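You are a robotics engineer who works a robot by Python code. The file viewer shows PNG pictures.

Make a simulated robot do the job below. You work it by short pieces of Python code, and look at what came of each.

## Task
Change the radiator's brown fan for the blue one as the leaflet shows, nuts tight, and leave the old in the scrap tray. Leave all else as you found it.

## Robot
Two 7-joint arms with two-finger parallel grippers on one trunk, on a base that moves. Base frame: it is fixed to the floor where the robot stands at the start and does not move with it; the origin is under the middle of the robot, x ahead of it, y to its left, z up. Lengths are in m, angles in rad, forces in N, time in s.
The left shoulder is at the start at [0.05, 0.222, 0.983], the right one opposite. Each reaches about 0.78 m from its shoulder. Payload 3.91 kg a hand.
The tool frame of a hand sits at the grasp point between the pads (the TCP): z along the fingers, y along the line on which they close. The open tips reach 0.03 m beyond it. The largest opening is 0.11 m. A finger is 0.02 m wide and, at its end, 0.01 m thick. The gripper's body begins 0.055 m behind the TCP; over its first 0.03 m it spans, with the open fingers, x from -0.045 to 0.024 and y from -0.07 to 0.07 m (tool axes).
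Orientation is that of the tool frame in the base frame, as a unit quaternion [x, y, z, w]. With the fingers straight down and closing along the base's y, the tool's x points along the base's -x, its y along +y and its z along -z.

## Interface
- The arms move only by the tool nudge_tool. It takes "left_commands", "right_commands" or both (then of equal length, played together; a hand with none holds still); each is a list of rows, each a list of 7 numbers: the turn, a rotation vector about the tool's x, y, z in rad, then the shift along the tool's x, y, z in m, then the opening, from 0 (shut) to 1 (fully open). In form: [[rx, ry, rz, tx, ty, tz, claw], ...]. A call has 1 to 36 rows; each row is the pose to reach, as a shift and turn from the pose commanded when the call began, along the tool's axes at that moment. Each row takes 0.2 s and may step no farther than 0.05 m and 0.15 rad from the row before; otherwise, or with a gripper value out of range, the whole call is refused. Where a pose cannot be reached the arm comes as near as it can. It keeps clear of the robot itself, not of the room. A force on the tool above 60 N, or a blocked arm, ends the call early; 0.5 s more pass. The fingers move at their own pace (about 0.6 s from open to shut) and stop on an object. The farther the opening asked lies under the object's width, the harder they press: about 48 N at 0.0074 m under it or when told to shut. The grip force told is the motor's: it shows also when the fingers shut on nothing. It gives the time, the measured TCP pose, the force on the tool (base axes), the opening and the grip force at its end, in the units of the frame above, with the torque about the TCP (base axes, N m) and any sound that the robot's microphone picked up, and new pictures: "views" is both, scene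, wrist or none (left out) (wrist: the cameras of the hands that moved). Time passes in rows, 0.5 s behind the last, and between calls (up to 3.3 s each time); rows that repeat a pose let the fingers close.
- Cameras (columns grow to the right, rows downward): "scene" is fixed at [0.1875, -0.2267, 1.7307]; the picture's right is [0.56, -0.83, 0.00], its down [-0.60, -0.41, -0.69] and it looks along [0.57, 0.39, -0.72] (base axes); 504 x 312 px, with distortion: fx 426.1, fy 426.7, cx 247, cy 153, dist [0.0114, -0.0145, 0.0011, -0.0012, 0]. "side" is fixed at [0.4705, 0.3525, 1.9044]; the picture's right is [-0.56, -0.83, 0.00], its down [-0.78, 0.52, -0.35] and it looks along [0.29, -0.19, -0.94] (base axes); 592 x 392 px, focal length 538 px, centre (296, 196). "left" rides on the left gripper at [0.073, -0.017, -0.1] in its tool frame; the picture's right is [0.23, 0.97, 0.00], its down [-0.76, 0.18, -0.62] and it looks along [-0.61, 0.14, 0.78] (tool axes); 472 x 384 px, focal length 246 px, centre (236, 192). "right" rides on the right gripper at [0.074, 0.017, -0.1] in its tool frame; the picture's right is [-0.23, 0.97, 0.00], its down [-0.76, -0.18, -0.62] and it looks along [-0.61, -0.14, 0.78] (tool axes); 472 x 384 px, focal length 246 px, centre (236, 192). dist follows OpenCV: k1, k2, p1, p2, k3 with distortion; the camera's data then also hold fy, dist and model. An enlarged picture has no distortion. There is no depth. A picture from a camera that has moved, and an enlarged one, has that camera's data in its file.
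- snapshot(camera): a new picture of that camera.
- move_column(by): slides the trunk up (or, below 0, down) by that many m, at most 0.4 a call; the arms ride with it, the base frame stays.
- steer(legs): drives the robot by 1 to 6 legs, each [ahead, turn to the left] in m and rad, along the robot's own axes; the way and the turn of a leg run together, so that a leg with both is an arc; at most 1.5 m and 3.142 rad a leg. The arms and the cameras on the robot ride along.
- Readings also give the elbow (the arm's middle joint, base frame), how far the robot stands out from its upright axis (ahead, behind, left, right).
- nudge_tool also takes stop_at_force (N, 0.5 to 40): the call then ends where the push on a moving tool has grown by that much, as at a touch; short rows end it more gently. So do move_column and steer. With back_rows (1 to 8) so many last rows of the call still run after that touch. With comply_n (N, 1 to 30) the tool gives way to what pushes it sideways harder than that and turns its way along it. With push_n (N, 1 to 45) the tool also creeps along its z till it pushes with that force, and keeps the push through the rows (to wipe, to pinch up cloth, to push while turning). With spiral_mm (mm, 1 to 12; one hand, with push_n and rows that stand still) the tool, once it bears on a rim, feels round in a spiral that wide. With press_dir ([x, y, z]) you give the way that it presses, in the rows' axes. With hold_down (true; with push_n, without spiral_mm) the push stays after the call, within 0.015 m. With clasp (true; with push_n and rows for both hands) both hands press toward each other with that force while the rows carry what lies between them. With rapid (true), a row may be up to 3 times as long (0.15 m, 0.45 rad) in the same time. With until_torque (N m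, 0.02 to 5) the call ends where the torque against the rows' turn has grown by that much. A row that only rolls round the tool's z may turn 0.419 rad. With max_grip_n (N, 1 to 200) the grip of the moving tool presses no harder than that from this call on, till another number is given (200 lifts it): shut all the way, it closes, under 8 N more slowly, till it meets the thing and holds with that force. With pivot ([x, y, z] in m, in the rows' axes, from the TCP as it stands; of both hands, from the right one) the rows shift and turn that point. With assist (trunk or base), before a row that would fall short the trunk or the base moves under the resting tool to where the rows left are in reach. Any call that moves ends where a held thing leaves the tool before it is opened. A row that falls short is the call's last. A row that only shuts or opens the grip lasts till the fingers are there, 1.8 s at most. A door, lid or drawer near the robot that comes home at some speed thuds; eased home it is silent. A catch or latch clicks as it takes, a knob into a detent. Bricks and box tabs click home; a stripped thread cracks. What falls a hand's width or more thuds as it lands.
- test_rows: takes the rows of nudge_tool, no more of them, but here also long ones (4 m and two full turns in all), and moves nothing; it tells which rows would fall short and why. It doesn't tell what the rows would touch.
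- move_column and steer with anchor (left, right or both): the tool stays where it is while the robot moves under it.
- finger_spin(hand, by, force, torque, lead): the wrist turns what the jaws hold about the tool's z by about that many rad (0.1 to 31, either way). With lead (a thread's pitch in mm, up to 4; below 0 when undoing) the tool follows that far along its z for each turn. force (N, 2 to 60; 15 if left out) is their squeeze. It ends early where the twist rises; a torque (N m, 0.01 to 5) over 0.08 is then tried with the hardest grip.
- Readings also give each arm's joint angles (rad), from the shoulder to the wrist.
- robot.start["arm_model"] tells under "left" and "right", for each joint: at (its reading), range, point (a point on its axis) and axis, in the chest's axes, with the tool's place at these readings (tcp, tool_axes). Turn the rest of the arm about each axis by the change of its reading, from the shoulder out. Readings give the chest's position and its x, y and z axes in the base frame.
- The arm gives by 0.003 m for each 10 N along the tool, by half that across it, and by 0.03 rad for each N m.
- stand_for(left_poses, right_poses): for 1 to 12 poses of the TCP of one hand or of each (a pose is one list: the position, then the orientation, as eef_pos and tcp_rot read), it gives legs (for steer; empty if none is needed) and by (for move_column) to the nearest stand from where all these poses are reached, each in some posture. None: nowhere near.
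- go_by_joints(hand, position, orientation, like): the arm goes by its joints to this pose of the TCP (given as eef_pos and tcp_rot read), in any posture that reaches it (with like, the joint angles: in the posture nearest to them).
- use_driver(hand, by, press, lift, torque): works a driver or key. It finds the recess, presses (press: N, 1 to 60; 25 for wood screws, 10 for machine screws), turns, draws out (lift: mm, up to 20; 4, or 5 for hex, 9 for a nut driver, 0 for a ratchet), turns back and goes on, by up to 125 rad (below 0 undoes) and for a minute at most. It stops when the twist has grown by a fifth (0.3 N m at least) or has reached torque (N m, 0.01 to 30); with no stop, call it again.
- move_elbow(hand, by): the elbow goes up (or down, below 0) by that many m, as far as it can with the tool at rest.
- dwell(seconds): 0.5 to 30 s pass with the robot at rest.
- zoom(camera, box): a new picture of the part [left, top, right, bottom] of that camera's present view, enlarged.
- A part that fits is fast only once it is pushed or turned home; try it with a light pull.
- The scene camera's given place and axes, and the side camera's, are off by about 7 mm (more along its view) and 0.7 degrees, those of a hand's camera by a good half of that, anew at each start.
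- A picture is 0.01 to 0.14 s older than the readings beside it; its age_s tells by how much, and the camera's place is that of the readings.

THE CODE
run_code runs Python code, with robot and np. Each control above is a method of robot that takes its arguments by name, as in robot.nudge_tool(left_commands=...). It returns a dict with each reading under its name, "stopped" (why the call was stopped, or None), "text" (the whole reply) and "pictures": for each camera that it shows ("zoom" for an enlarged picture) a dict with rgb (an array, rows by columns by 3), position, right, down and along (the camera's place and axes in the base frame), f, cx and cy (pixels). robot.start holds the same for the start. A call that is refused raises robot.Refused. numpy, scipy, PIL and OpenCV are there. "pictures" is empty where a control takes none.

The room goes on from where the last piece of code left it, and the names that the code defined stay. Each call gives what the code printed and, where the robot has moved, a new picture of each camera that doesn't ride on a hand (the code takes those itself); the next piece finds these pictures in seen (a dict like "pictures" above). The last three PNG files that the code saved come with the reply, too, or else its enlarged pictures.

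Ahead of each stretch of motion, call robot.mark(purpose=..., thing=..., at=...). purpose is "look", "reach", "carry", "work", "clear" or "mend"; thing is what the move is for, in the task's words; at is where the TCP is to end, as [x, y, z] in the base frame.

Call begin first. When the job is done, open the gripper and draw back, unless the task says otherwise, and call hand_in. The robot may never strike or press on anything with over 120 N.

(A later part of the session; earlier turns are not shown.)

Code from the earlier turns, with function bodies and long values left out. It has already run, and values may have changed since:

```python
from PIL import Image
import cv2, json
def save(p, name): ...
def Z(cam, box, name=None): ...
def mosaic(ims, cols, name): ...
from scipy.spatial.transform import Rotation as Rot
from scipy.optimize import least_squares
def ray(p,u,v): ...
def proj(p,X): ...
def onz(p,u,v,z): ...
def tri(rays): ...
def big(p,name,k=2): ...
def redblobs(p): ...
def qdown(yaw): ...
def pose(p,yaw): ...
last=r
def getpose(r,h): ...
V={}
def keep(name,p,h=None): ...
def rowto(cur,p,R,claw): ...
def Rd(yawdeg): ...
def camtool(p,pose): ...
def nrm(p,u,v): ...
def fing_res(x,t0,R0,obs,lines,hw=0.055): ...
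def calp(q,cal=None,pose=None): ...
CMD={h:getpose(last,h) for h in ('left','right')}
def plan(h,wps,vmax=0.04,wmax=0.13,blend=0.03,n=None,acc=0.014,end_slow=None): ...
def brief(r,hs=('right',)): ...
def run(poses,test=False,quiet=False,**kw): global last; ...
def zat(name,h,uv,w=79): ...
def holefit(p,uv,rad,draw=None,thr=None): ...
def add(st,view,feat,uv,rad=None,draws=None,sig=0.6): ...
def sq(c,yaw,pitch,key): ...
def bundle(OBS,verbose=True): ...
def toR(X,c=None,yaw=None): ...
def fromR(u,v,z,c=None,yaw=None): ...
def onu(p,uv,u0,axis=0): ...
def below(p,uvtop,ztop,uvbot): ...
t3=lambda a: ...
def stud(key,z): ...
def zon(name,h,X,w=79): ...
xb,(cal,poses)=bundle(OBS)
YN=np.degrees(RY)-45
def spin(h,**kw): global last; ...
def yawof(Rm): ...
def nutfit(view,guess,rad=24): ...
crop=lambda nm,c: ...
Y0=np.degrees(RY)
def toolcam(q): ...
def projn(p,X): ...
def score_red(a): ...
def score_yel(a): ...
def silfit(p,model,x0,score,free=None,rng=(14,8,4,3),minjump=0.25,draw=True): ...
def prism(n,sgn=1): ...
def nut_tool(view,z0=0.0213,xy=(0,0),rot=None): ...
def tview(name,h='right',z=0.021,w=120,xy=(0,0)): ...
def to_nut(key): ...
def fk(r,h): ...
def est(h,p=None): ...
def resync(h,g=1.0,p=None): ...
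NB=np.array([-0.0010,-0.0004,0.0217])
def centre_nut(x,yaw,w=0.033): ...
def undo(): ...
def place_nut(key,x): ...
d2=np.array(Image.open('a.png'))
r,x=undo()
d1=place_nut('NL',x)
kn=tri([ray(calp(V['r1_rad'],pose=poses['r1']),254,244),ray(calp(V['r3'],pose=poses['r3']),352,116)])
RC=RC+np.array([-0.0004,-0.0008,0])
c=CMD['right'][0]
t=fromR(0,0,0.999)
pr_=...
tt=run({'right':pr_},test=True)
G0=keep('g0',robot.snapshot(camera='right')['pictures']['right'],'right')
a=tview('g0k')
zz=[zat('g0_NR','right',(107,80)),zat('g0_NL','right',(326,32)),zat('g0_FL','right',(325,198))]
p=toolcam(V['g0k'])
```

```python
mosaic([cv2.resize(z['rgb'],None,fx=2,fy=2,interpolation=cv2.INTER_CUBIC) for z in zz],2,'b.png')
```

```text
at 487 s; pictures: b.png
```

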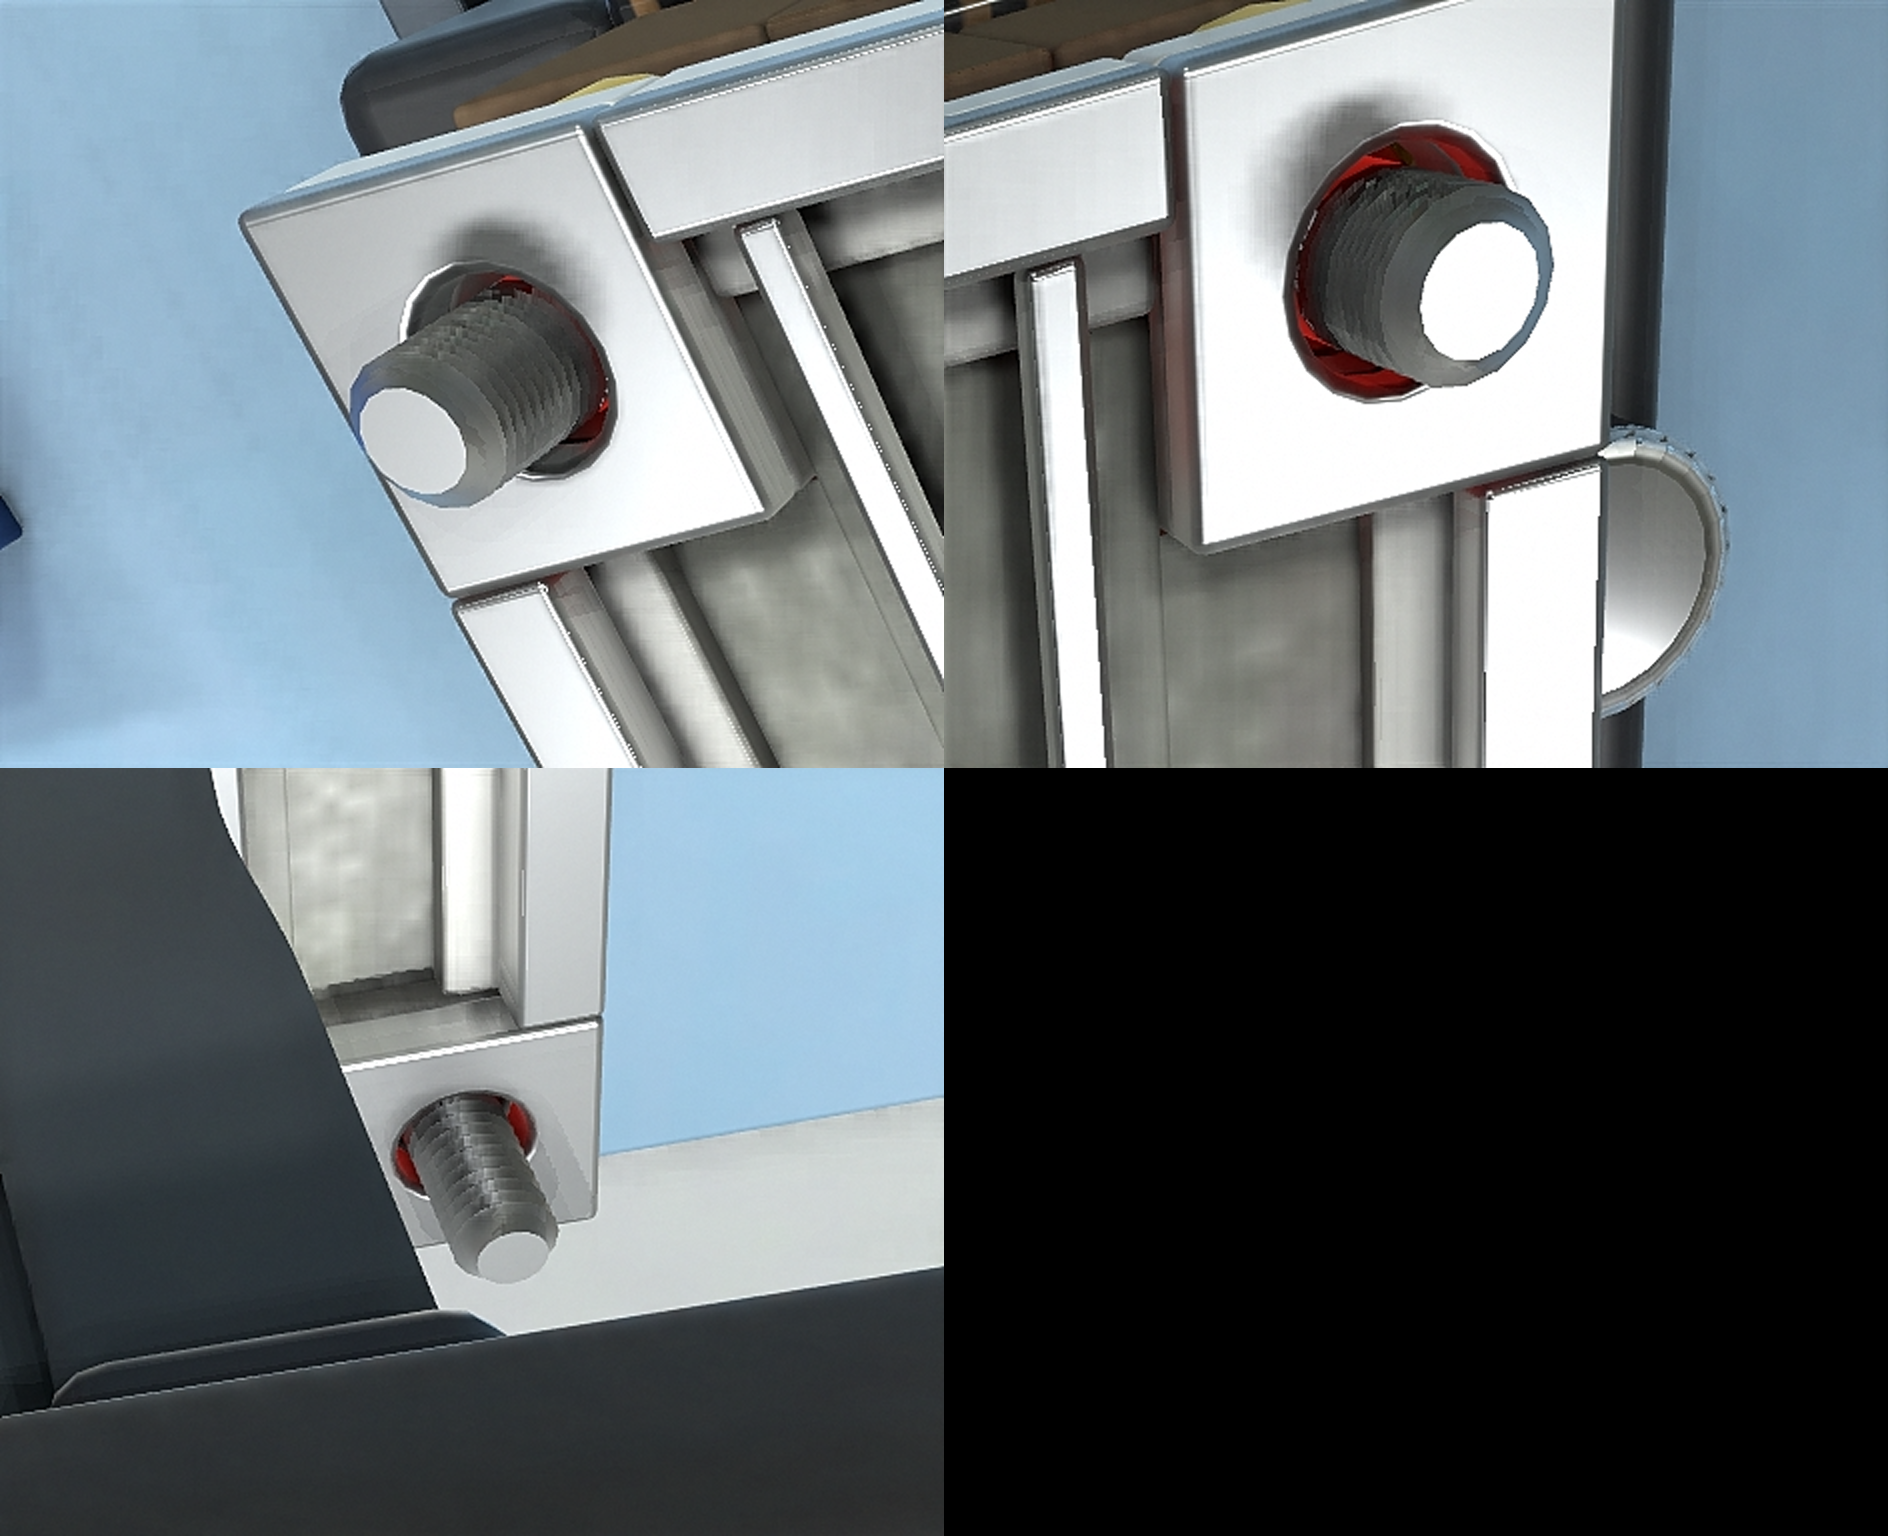

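```python
def pnp(items,pose,free_tilt=False):
    """items: (view, uv, Xworld). Solve the hand pose, rotation weakly tied to the given one."""
    def res(x):
        ps=(pose[0]+x[:3],Rot.from_rotvec(x[3:])*pose[1]); out=[]
        for v,uv,X in items: out+=list((proj(calp(V[v],pose=ps),X)-uv)/0.7)
        return np.r_[out,x[:3]/0.003,x[3:]/(0.05 if free_tilt else 0.002)]
    s=least_squares(res,np.zeros(6),x_scale=0.001); x=s.x
    print('pnp shift mm',np.round(x[:3]*1000,2),'rot',np.round(x[3:],4),'res',np.round(s.fun[:-6],1))
    return pose[0]+x[:3],Rot.from_rotvec(x[3:])*pose[1]
ZS=0.9765
its=[('g0_NR',np.array([413,441])/2,stud('NR',ZS)),('g0_NL',np.array([1480-944,291])/2,stud('NL',ZS)),('g0_FL',np.array([513,1256-768])/2,stud('FL',ZS))]
pe=est('right'); pg=pnp(its,pe); pnp(its,pe,True)
for v,uv,kk in (('g0_NR',(508,370),'NR'),('g0_NL',(1402-944,262),'NL'),('g0_FL',(465,1145-768),'FL')):
    print(kk,toR(onz(calp(V[v],pose=pg),uv[0]/2,uv[1]/2,0.9668)))
Xk=onz(calp(V['g0k'],pose=pg),496/2,378/2,0.9773); print('knob',toR(Xk), 'tcp',toR(pg[0]))
```

```text
pnp shift mm [-0.34  0.8   0.52] rot [ 0.0004 -0.001   0.0005] res [ 0.1  0.  -0.1 -0.2  0.   0.3]
pnp shift mm [-0.31  0.52  0.41] rot [0.0082 0.0016 0.0017] res [ 0.  0.  0. -0. -0.  0.]
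NR [-0.0527 -0.0524  0.9668]
NL [-0.0526  0.0526  0.9668]
FL [0.0524 0.0526 0.9668]
knob [-0.0001  0.0001  0.9773] tcp [-0.0009 -0.0016  1.    ]
at 487 s; pictures: none, as the robot has not moved
```

```python
CMD['right']=pg
t=Xk-Rd(Y0).apply([-0.0005,-0.0004,0]); t[2]=0.999
run({'right':[(t,Rd(Y0),0.030/0.11),(t,Rd(Y0),0.0)]},max_grip_n=35)
zz=[zat('g1_NR','right',(103,80)),zat('g1_NL','right',(322,32))]
robot.mark(purpose='carry',thing='grille',at=list(fromR(-0.05,0.175,0.925)))
r=run({'right':[(t+[0,0,d],Rd(Y0),0.0) for d in (0.004,0.009,0.014,0.019)]},stop_at_force=10)
G2=keep('g2',robot.snapshot(camera='right')['pictures']['right'],'right'); big(G2,'a.png',2)
zz+=[zat('g2_NR','right',(103,80)),zat('g2_NL','right',(322,32))]
mosaic([z['rgb'] for z in zz],2,'b.png')
```

```text
right t 488.5 pos [ 0.69   -0.022   0.9998] err mm [ 1.3 -0.   0.8] rot [-0.01   0.005 -0.003] F [0.2, 0.9, 0.1] M [-0.04, -0.03, 0.02] w 0.0209 gf 28.2 j7 -1.93
    ["right joints allow a turn about the tool's z of: [4.887, -1.047]", 'stops so far: 1']
right t 489.7 pos [ 0.6891 -0.0227  1.018 ] err mm [ 0.4 -0.7  0. ] rot [-0.01   0.005 -0.003] F [-0.5, 0.8, -0.6] M [0.02, 0.01, -0.02] w 0.0209 gf 28.1 j7 -1.934
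    ["right joints allow a turn about the tool's z of: [4.887, -1.047]", 'stops so far: 1']
at 490 s; pictures: scene, side, a.png, b.png
```

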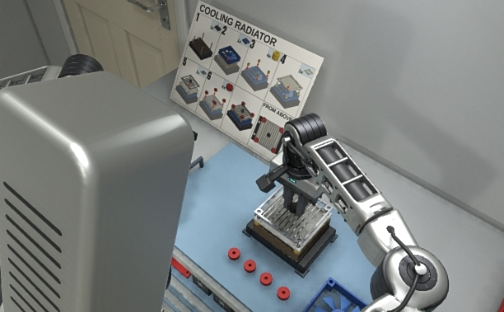

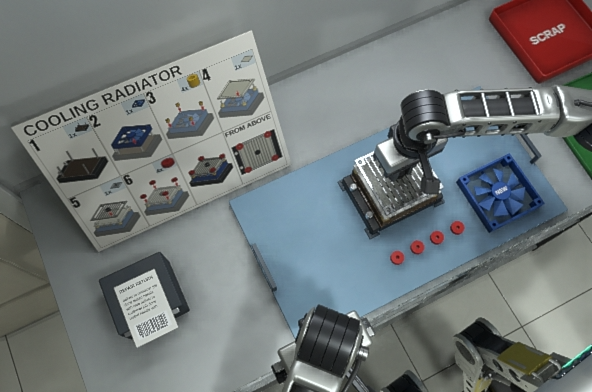

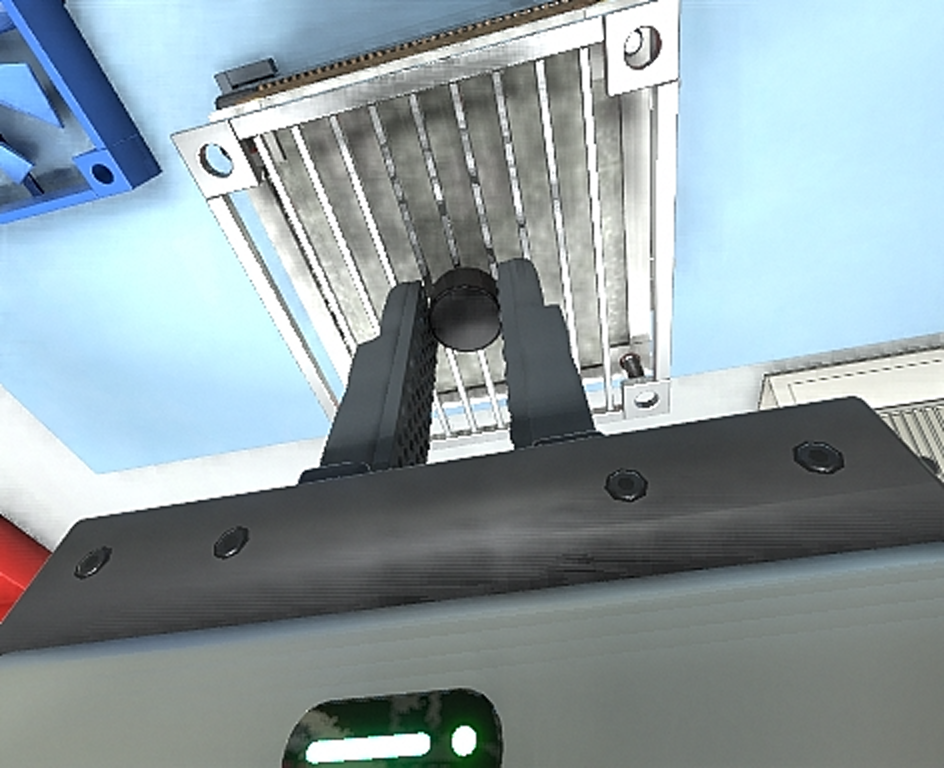

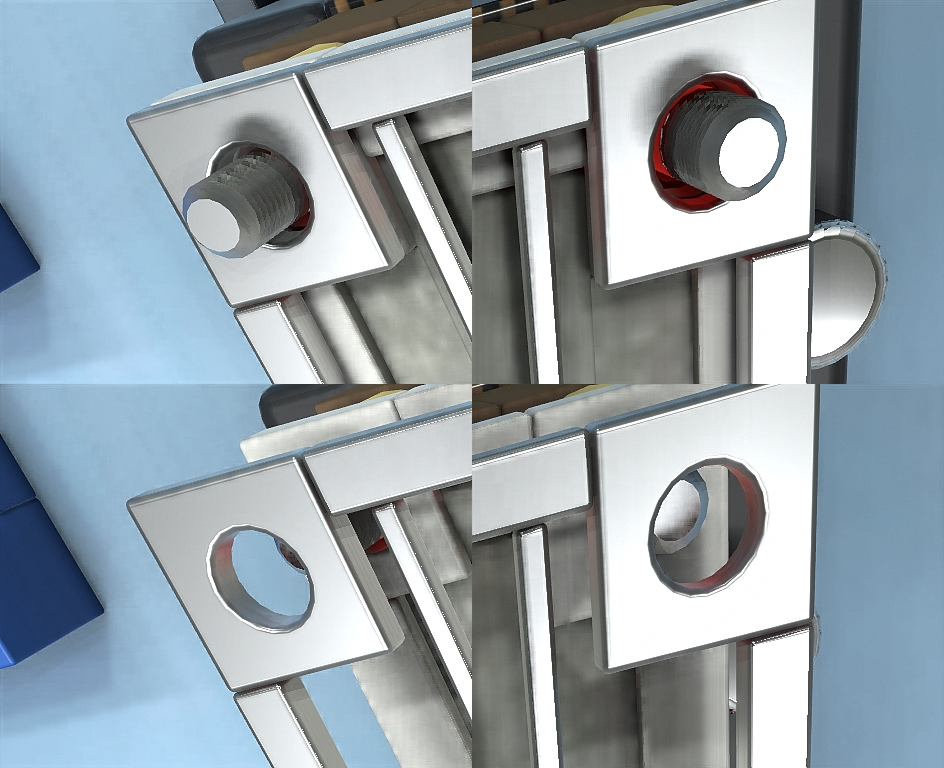

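```python
def soft(h,gp=0.6,gr=0.4):
    pe,Re=est(h); pc,Rc=CMD[h]
    CMD[h]=(pc+gp*(pe-pc),Rot.from_rotvec(gr*(Re*Rc.inv()).as_rotvec())*Rc); return pe,Re
soft('right',0.6,0.6)
GS=(-0.05,0.175)
c=CMD['right'][0]; tg=fromR(*GS,0.9255)
pr_=plan('right',[([c[0],c[1],1.035],None,0.0),([tg[0],tg[1],1.03],Rd(Y0),0.0),(tg+[0,0,0.005],Rd(Y0),0.0)],end_slow=0.008,blend=0.025,vmax=0.035)
tt=run({'right':pr_},test=True); assert 'every row' in tt, tt
run({'right':pr_})
r=run({'right':[(tg+[0,0,d],Rd(Y0),0.0) for d in (0.002,0,-0.002,-0.003)]},stop_at_force=3)
G3=keep('g3',robot.snapshot(camera='right')['pictures']['right'],'right'); big(G3,'a.png',2)
b=Z('side',[330,135,455,240]); big(b,'b.png',2)
```

```text
right t 492.4 pos [0.6608 0.1586 0.9268] err mm [-0.2  1.3 -3.7] rot [-0.004  0.    -0.005] F [0.5, -0.2, -0.8] M [0.04, 0.0, 0.02] w 0.0209 gf 28.2 j7 -1.941
    ["right joints allow a turn about the tool's z of: [4.887, -1.047]", 'stops so far: 1']
right t 493.7 pos [0.6619 0.1568 0.9254] err mm [0. 0. 0.] rot [0. 0. 0.] F [-1.2, 1.8, 0.0] M [-0.04, -0.03, 0.0] w 0.0209 gf 28.6 j7 -1.946
    ["right joints allow a turn about the tool's z of: [4.887, -1.047]", 'stops so far: 1', "stopped in row 4 (right hand): the force on the tool changed by as much as was asked; the commanded pose now lies on the row's line, as far along as the tool got"]
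at 494 s; pictures: scene, side, a.png, b.png
```

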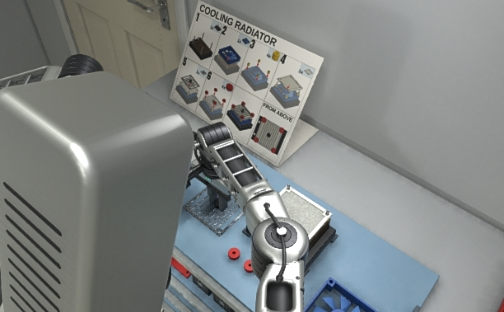

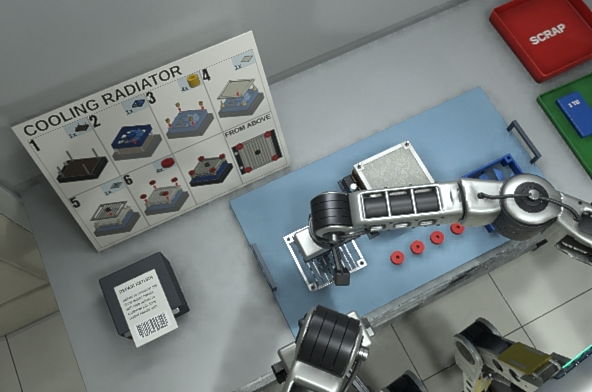

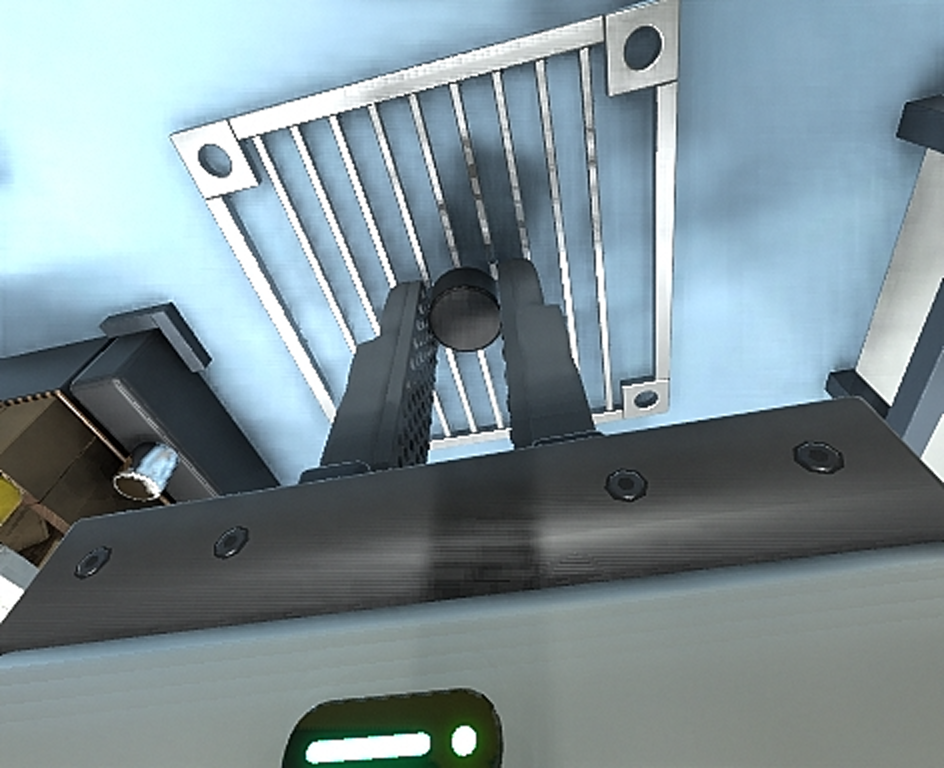

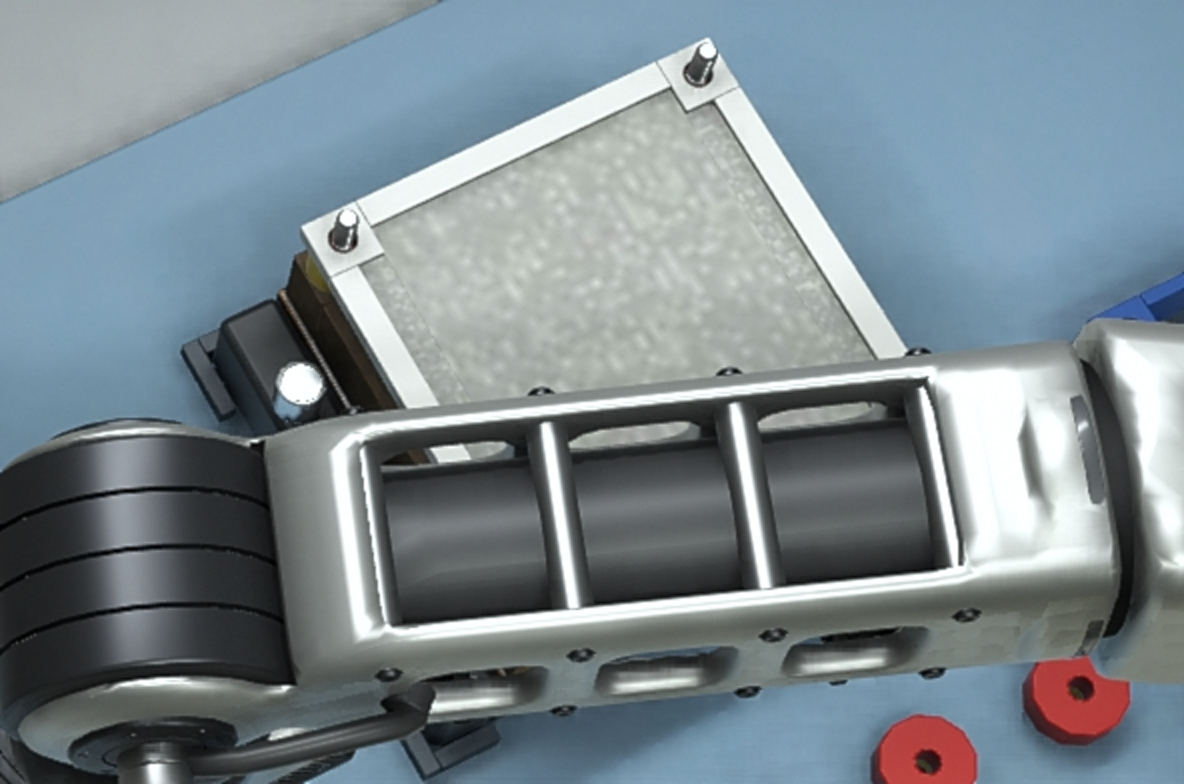

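```python
pe,Re=est('right'); CMD['right']=(pe,Re); GP=(pe.copy(),Re)
robot.mark(purpose='clear',thing='grille',at=list(pe+[0,0,0.05]))
run({'right':[(pe,Re,0.036/0.11)]})
zz=[zat('g4_NR','right',(103,80)),zat('g4_NL','right',(322,32)),tview('g4_k')]
t=fromR(0,-0.056,1.012)
robot.mark(purpose='reach',thing='filter',at=list(fromR(0,-0.056,0.992)))
pr_=plan('right',[([pe[0],pe[1],1.045],None,0.036),([t[0],t[1],1.045],Rd(Y0),0.02),(t,Rd(Y0),0.018)],end_slow=0.008,blend=0.025)
tt=run({'right':pr_},test=True); assert 'every row' in tt, tt
run({'right':pr_})
F0=keep('f0',robot.snapshot(camera='right')['pictures']['right'],'right'); big(F0,'a.png',2)
zz=[zon('f0_NR','right',stud('NR',0.97)),zon('f0_NL','right',stud('NL',0.97)),zon('f0_rim','right',fromR(0,-0.052,0.963)),zon('f0_FR','right',fromR(0.04,-0.045,0.963))]
mosaic([cv2.resize(z['rgb'],None,fx=2,fy=2,interpolation=cv2.INTER_CUBIC) for z in zz],2,'b.png')
```

```text
right t 494.2 pos [0.662  0.1567 0.9254] err mm [ 0.6 -1.2  0.3] rot [-0.001  0.    -0.001] F [0.6, -0.4, 0.0] M [0.0, 0.0, 0.02] w 0.0362 gf 0.0 j7 -1.946
    ["right joints allow a turn about the tool's z of: [4.887, -1.047]", 'stops so far: 1', 'right_mean force: [-0.01, 0.68, 0.18]']
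right t 497.6 pos [ 0.6836 -0.0782  1.0117] err mm [ 1.2 -0.1 -0.3] rot [ 0.004 -0.002  0.005] F [-0.4, -1.1, -0.6] M [-0.01, -0.02, 0.03] w 0.0187 gf 0.1 j7 -1.969
    ["right joints allow a turn about the tool's z of: [4.887, -0.873]", 'stops so far: 1']
at 498 s; pictures: scene, side, a.png, b.png
```

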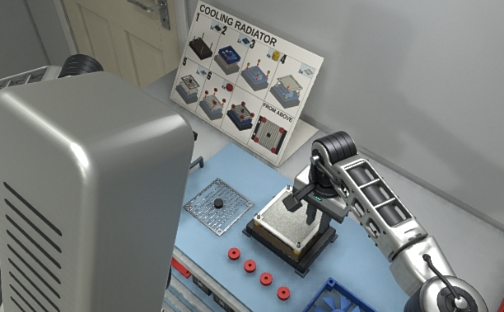

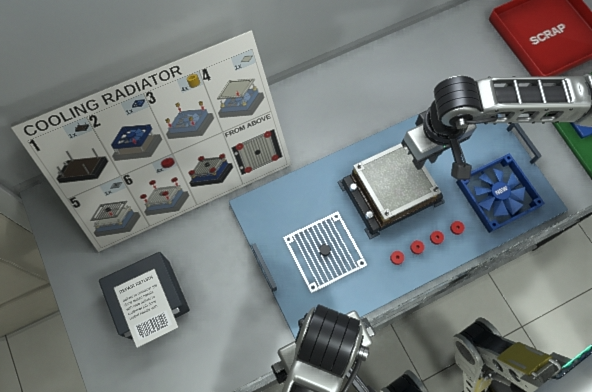

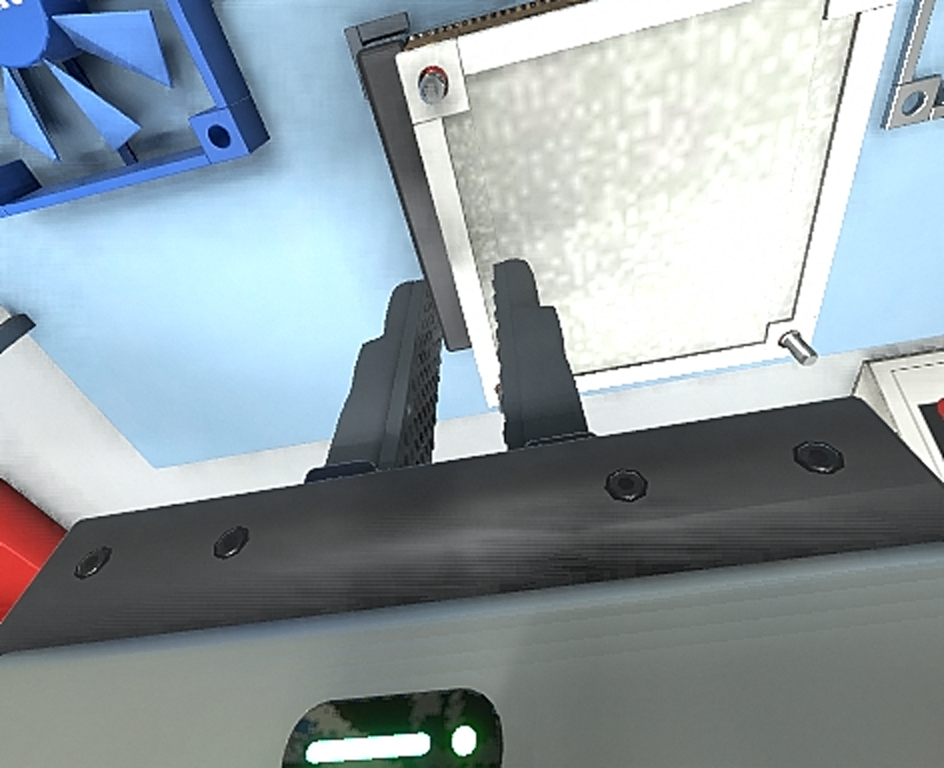

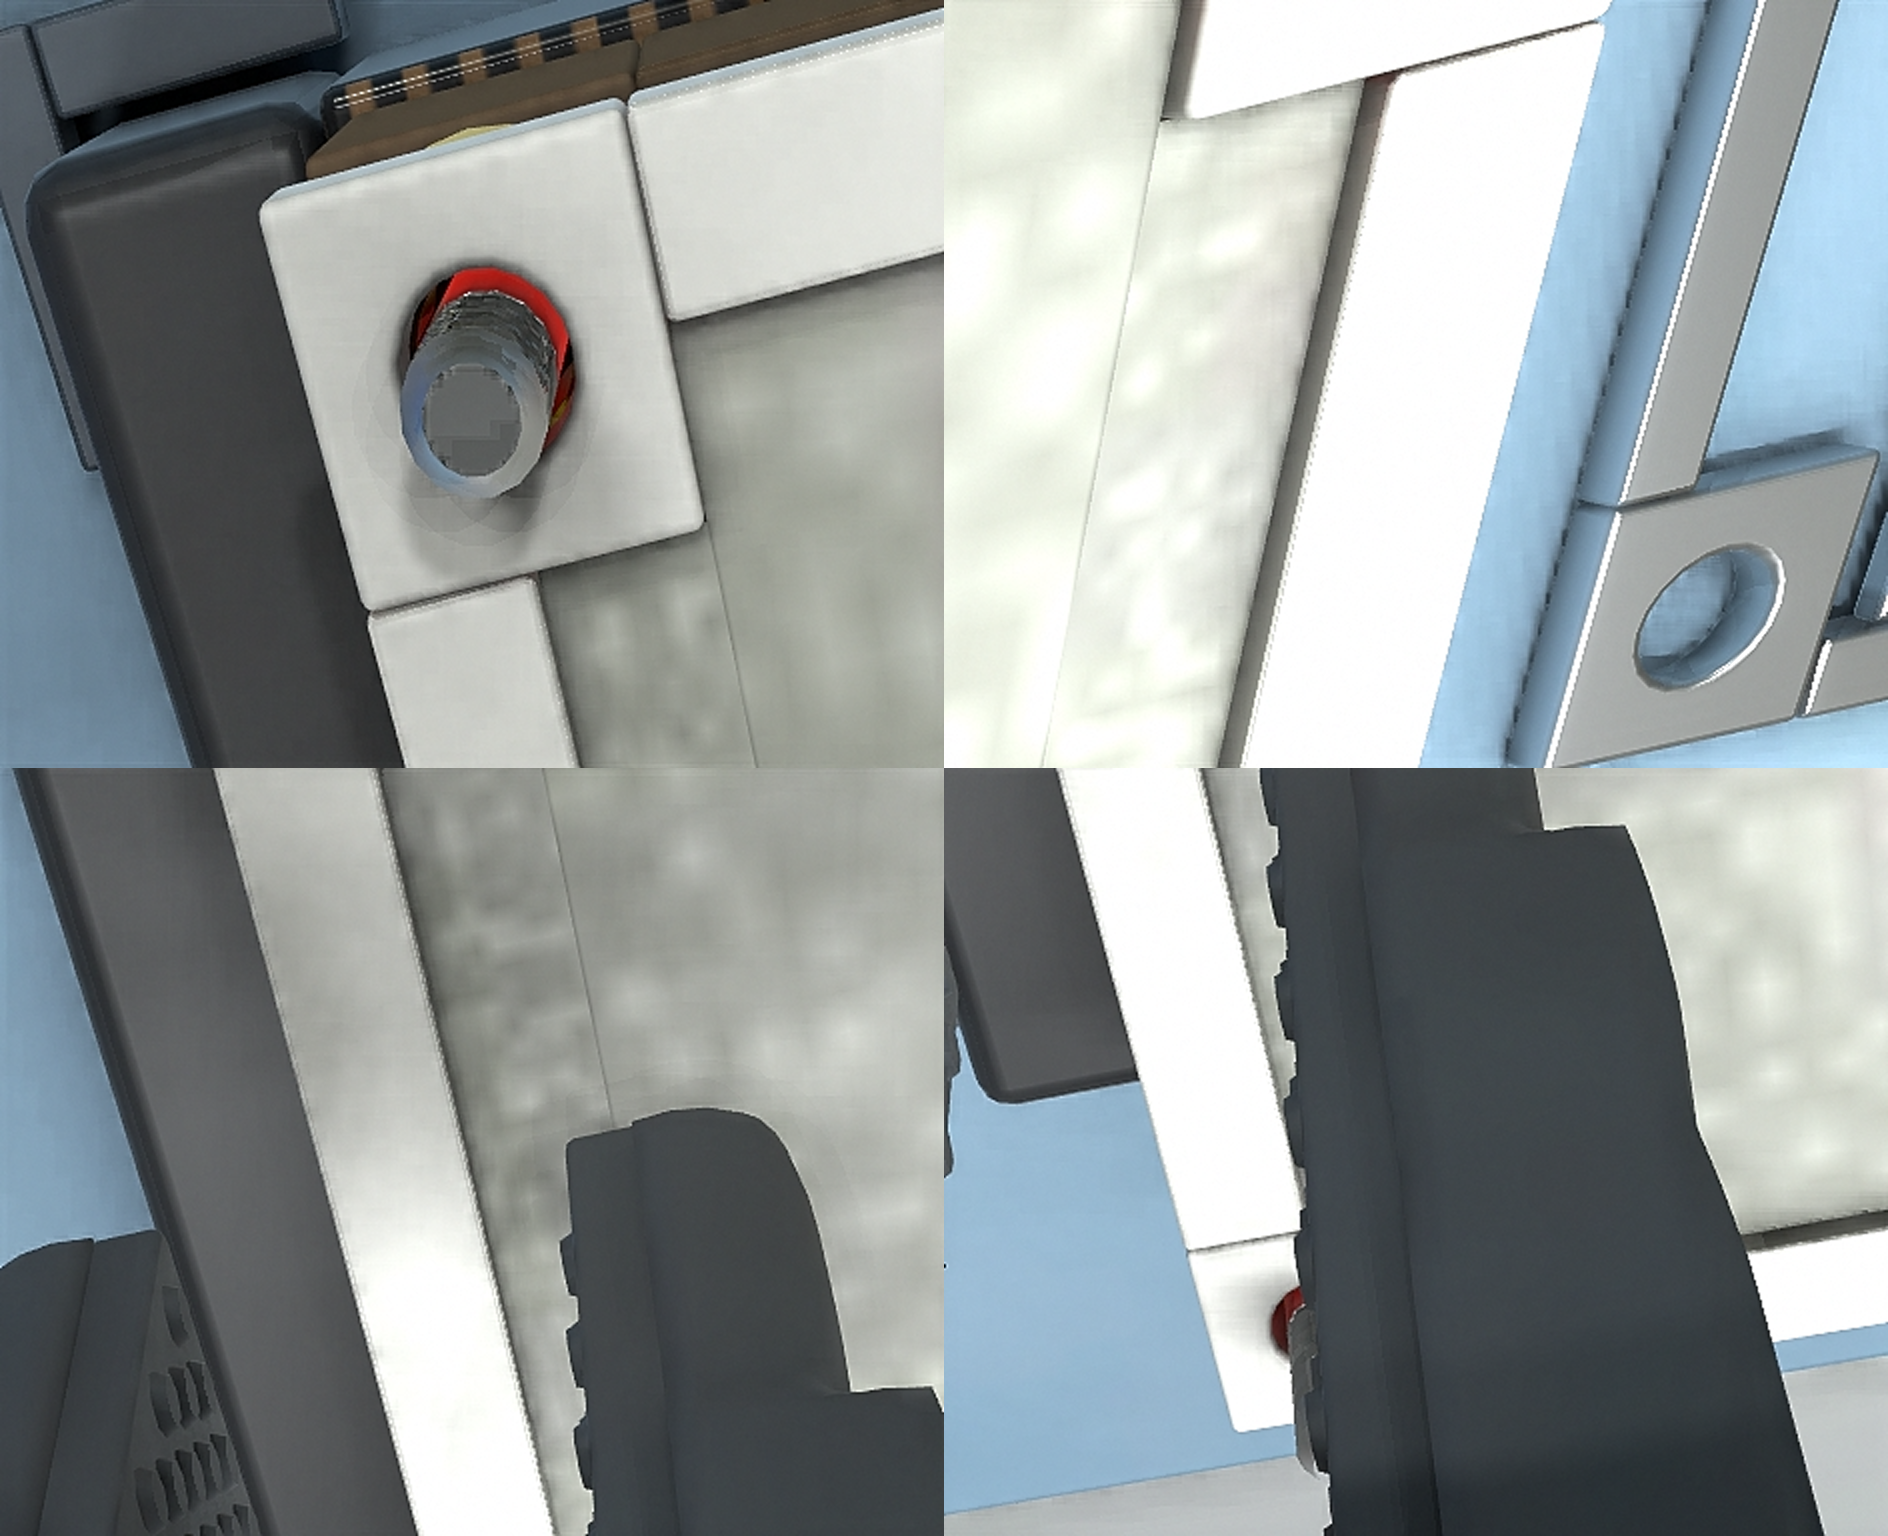

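```python
z5=zon('f0_FL','right',stud('FL',0.97)); big(z5,'a.png',3)
pe=est('right')
pf=pnp([('f0_NR',np.array([471,420])/2,stud('NR',ZS))],pe)
ZF=0.9638
h2=lambda a,ox=0,oy=0:((a[0]-ox)/2,(a[1]-oy)/2)
p=calp(V['f0_NL'],pose=pf)
top=toR(onz(p,*h2((1322,400),944),ZF)); print('inner top',top,'outer',toR(onz(p,*h2((1511,400),944),ZF)),'mesh',onu(p,h2((1294,400),944),top[1],1))
p=calp(V['f0_rim'],pose=pf)
for uv in ((218,770),(384,770),(415,1535),(555,1535)): print(toR(onz(p,*h2(uv,0,768),ZF)))
p=calp(V['f0_NR'],pose=pf)
for uv in ((258,208),(622,97),(706,527),(370,612),(493,365)): print(toR(onz(p,*h2(uv),ZF)))
print('tcp',toR(pf[0]),(pf[1]*Rd(Y0).inv()).as_rotvec())
```

```text
pnp shift mm [ 0.07 -0.16  0.03] rot [-0. -0.  0.] res [-0.  0.]
inner top [-0.033   0.0513  0.9638] outer [-0.0312  0.0591  0.9638] mesh [-0.0328  0.0513  0.9619]
[-0.0235 -0.0602  0.9638]
[-0.0217 -0.0522  0.9638]
[ 0.0221 -0.0607  0.9638]
[ 0.024  -0.0527  0.9638]
[-0.0603 -0.0603  0.9638]
[-0.0606 -0.0446  0.9638]
[-0.0447 -0.0447  0.9638]
[-0.0447 -0.0601  0.9638]
[-0.0527 -0.0522  0.9638]
tcp [ 0.001  -0.0564  1.0114] [ 0.0048 -0.0025  0.005 ]
at 498 s; pictures: a.png
```

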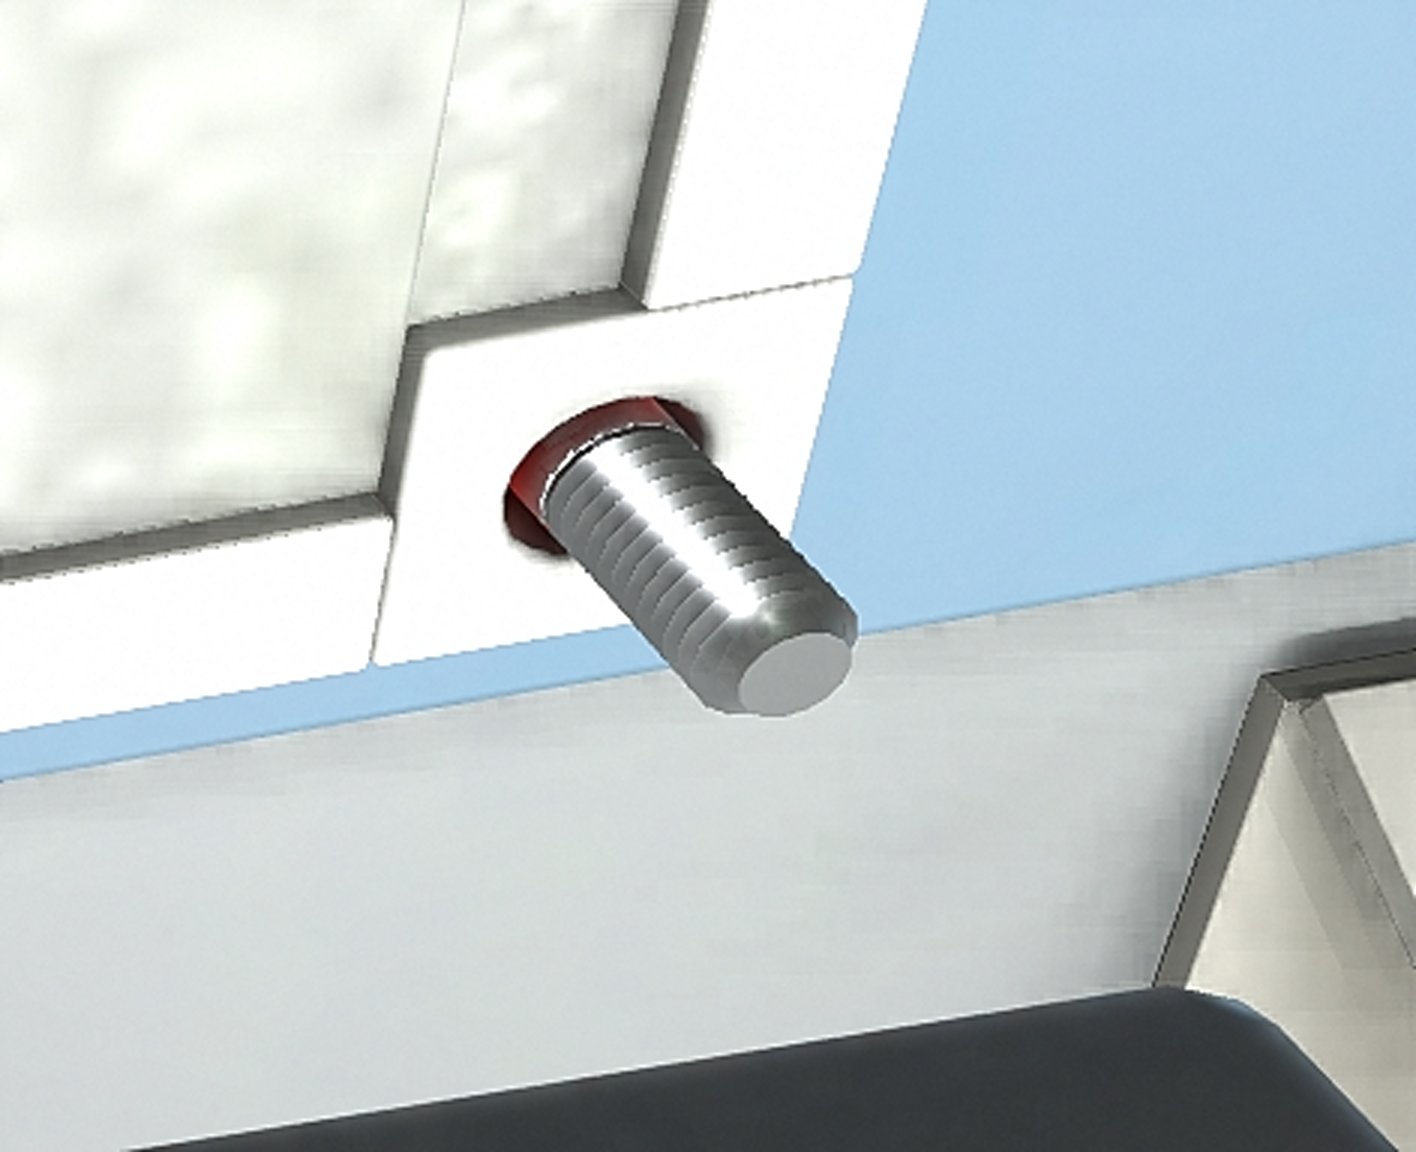

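```python
pf=pnp([('f0_NR',np.array([471,420])/2,stud('NR',ZS)),('f0_FL',np.array([795,674])/3,stud('FL',ZS))],pe)
p=calp(V['f0_rim'],pose=pf)
pts=np.array([toR(onz(p,*h2(uv,0,768),ZF)) for uv in ((218,770),(384,770),(415,1535),(555,1535))]); print(pts)
print('tcp',toR(pf[0]),(pf[1]*Rd(Y0).inv()).as_rotvec())
vr=pts[:,1].mean(); print(vr)
CMD['right']=(pf[0],Rot.from_rotvec(0.5*(pf[1]*CMD['right'][1].inv()).as_rotvec())*CMD['right'][1])
t=fromR(0,vr+0.0003,0.9618+0.03)
run({'right':plan('right',[(t+[0,0,0.005],Rd(Y0),0.016)],acc=0.006)})
r=run({'right':[(t+[0,0,d],Rd(Y0),0.016/0.11) for d in (0.003,0.0015,0.0005,-0.0005,-0.0015,-0.0025,-0.0035)]},stop_at_force=2.5)
a=tview('f1',z=0.028,w=79); big(a,'a.png',2)
print(est('right')[0])
```

```text
pnp shift mm [ 0.02 -0.03  0.56] rot [-0.0001  0.0001  0.0013] res [-0.1  0.1  0.1 -0.1]
[[-0.0234 -0.0602  0.9638]
 [-0.0216 -0.0522  0.9638]
 [ 0.0224 -0.0607  0.9638]
 [ 0.0242 -0.0526  0.9638]]
tcp [ 0.001  -0.0562  1.0119] [ 0.0047 -0.0024  0.0063]
-0.05641177880218276
right t 498.6 pos [ 0.6822 -0.0791  0.9969] err mm [-0.2 -0.9  0.1] rot [ 0.004 -0.002  0.005] F [-0.5, 0.3, 0.3] M [0.02, -0.02, -0.02] w 0.0165 gf 0.0 j7 -1.963
    ["right joints allow a turn about the tool's z of: [4.887, -1.047]", 'stops so far: 1']
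right t 500.2 pos [ 0.6834 -0.0778  0.9927] err mm [0. 0. 0.] rot [0. 0. 0.] F [-0.6, -0.2, 0.6] M [-0.01, 0.02, 0.0] w 0.0165 gf 0.1 j7 -1.965
    ["right joints allow a turn about the tool's z of: [4.887, -1.047]", 'stops so far: 1', "stopped in row 6 (right hand): the force on the tool changed by as much as was asked; the commanded pose now lies on the row's line, as far along as the tool got"]
[ 0.6834 -0.078   0.9927]
at 500 s; pictures: scene, side, a.png
```

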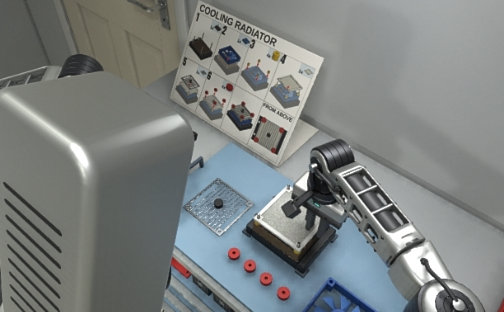

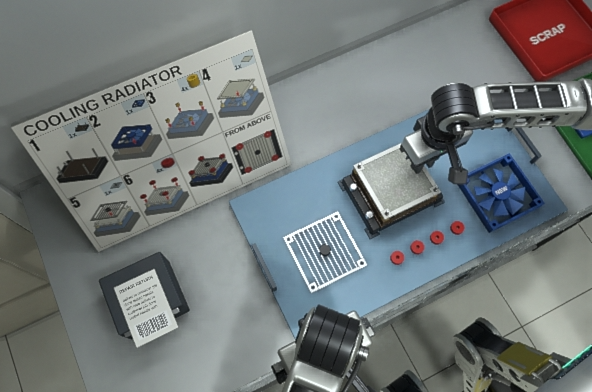

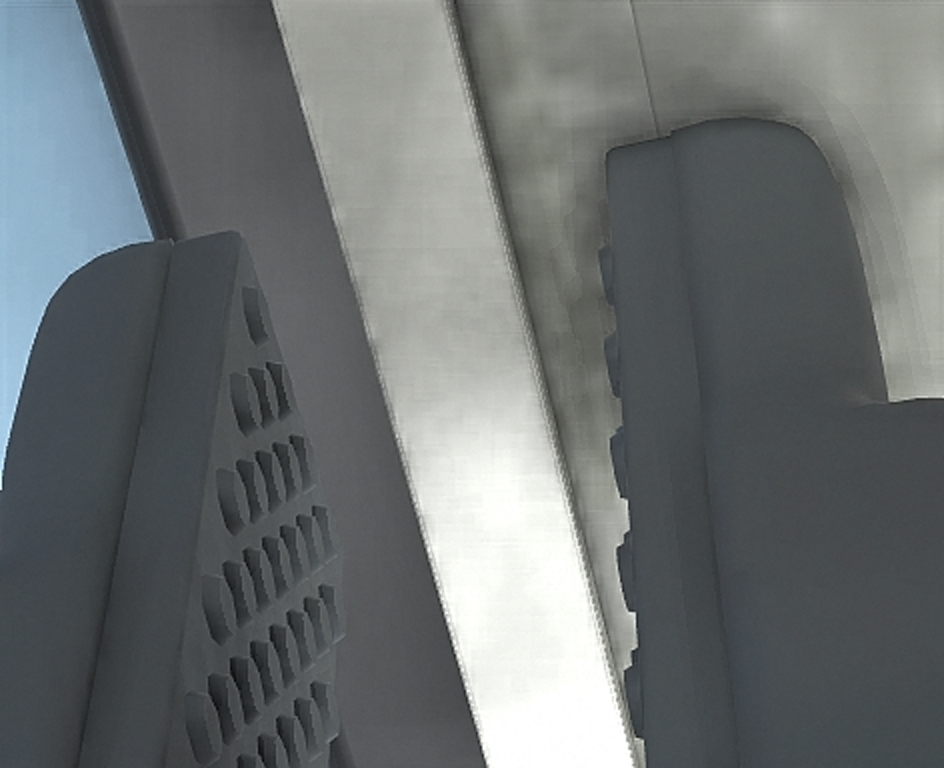

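```python
pe,Re=est('right'); CMD['right']=(pe,Re)
t=pe-[0,0,0.0002]
run({'right':[(t,Re,0.0)]},max_grip_n=25)
zz=[zon('f2_NR','right',stud('NR',0.97)),zon('f2_FL','right',stud('FL',0.97))]
print(last['right_gripper_width'])
if last['right_gripper_width']>0.006:
    robot.mark(purpose='carry',thing='filter',at=list(fromR(0.043,-0.246,0.923)))
    r=run({'right':[(t+[0,0,d],Re,0.0) for d in (0.003,0.006)]},stop_at_force=5)
    zz+=[zon('f3_NR','right',stud('NR',0.97)),zon('f3_FL','right',stud('FL',0.97))]
mosaic([cv2.resize(z['rgb'],None,fx=1.5,fy=1.5,interpolation=cv2.INTER_CUBIC) for z in zz],2,'b.png')
```

```text
right t 501.0 pos [ 0.6835 -0.0775  0.9927] err mm [0.1 0.5 0.2] rot [-0.     0.007 -0.001] F [0.8, 0.2, 2.6] M [0.0, 0.06, -0.03] w 0.0068 gf 35.0 j7 -1.967
    ["right joints allow a turn about the tool's z of: [4.887, -1.047]", 'stops so far: 1']
0.0068
right t 501.9 pos [ 0.6834 -0.0787  0.9967] err mm [-0.  -0.7 -1.8] rot [-0.003  0.003 -0.003] F [0.4, -0.1, -0.3] M [-0.03, -0.01, -0.03] w 0.0068 gf 34.9 j7 -1.963
    ["right joints allow a turn about the tool's z of: [4.887, -1.047]", 'stops so far: 1']
at 502 s; pictures: scene, side, b.png
```

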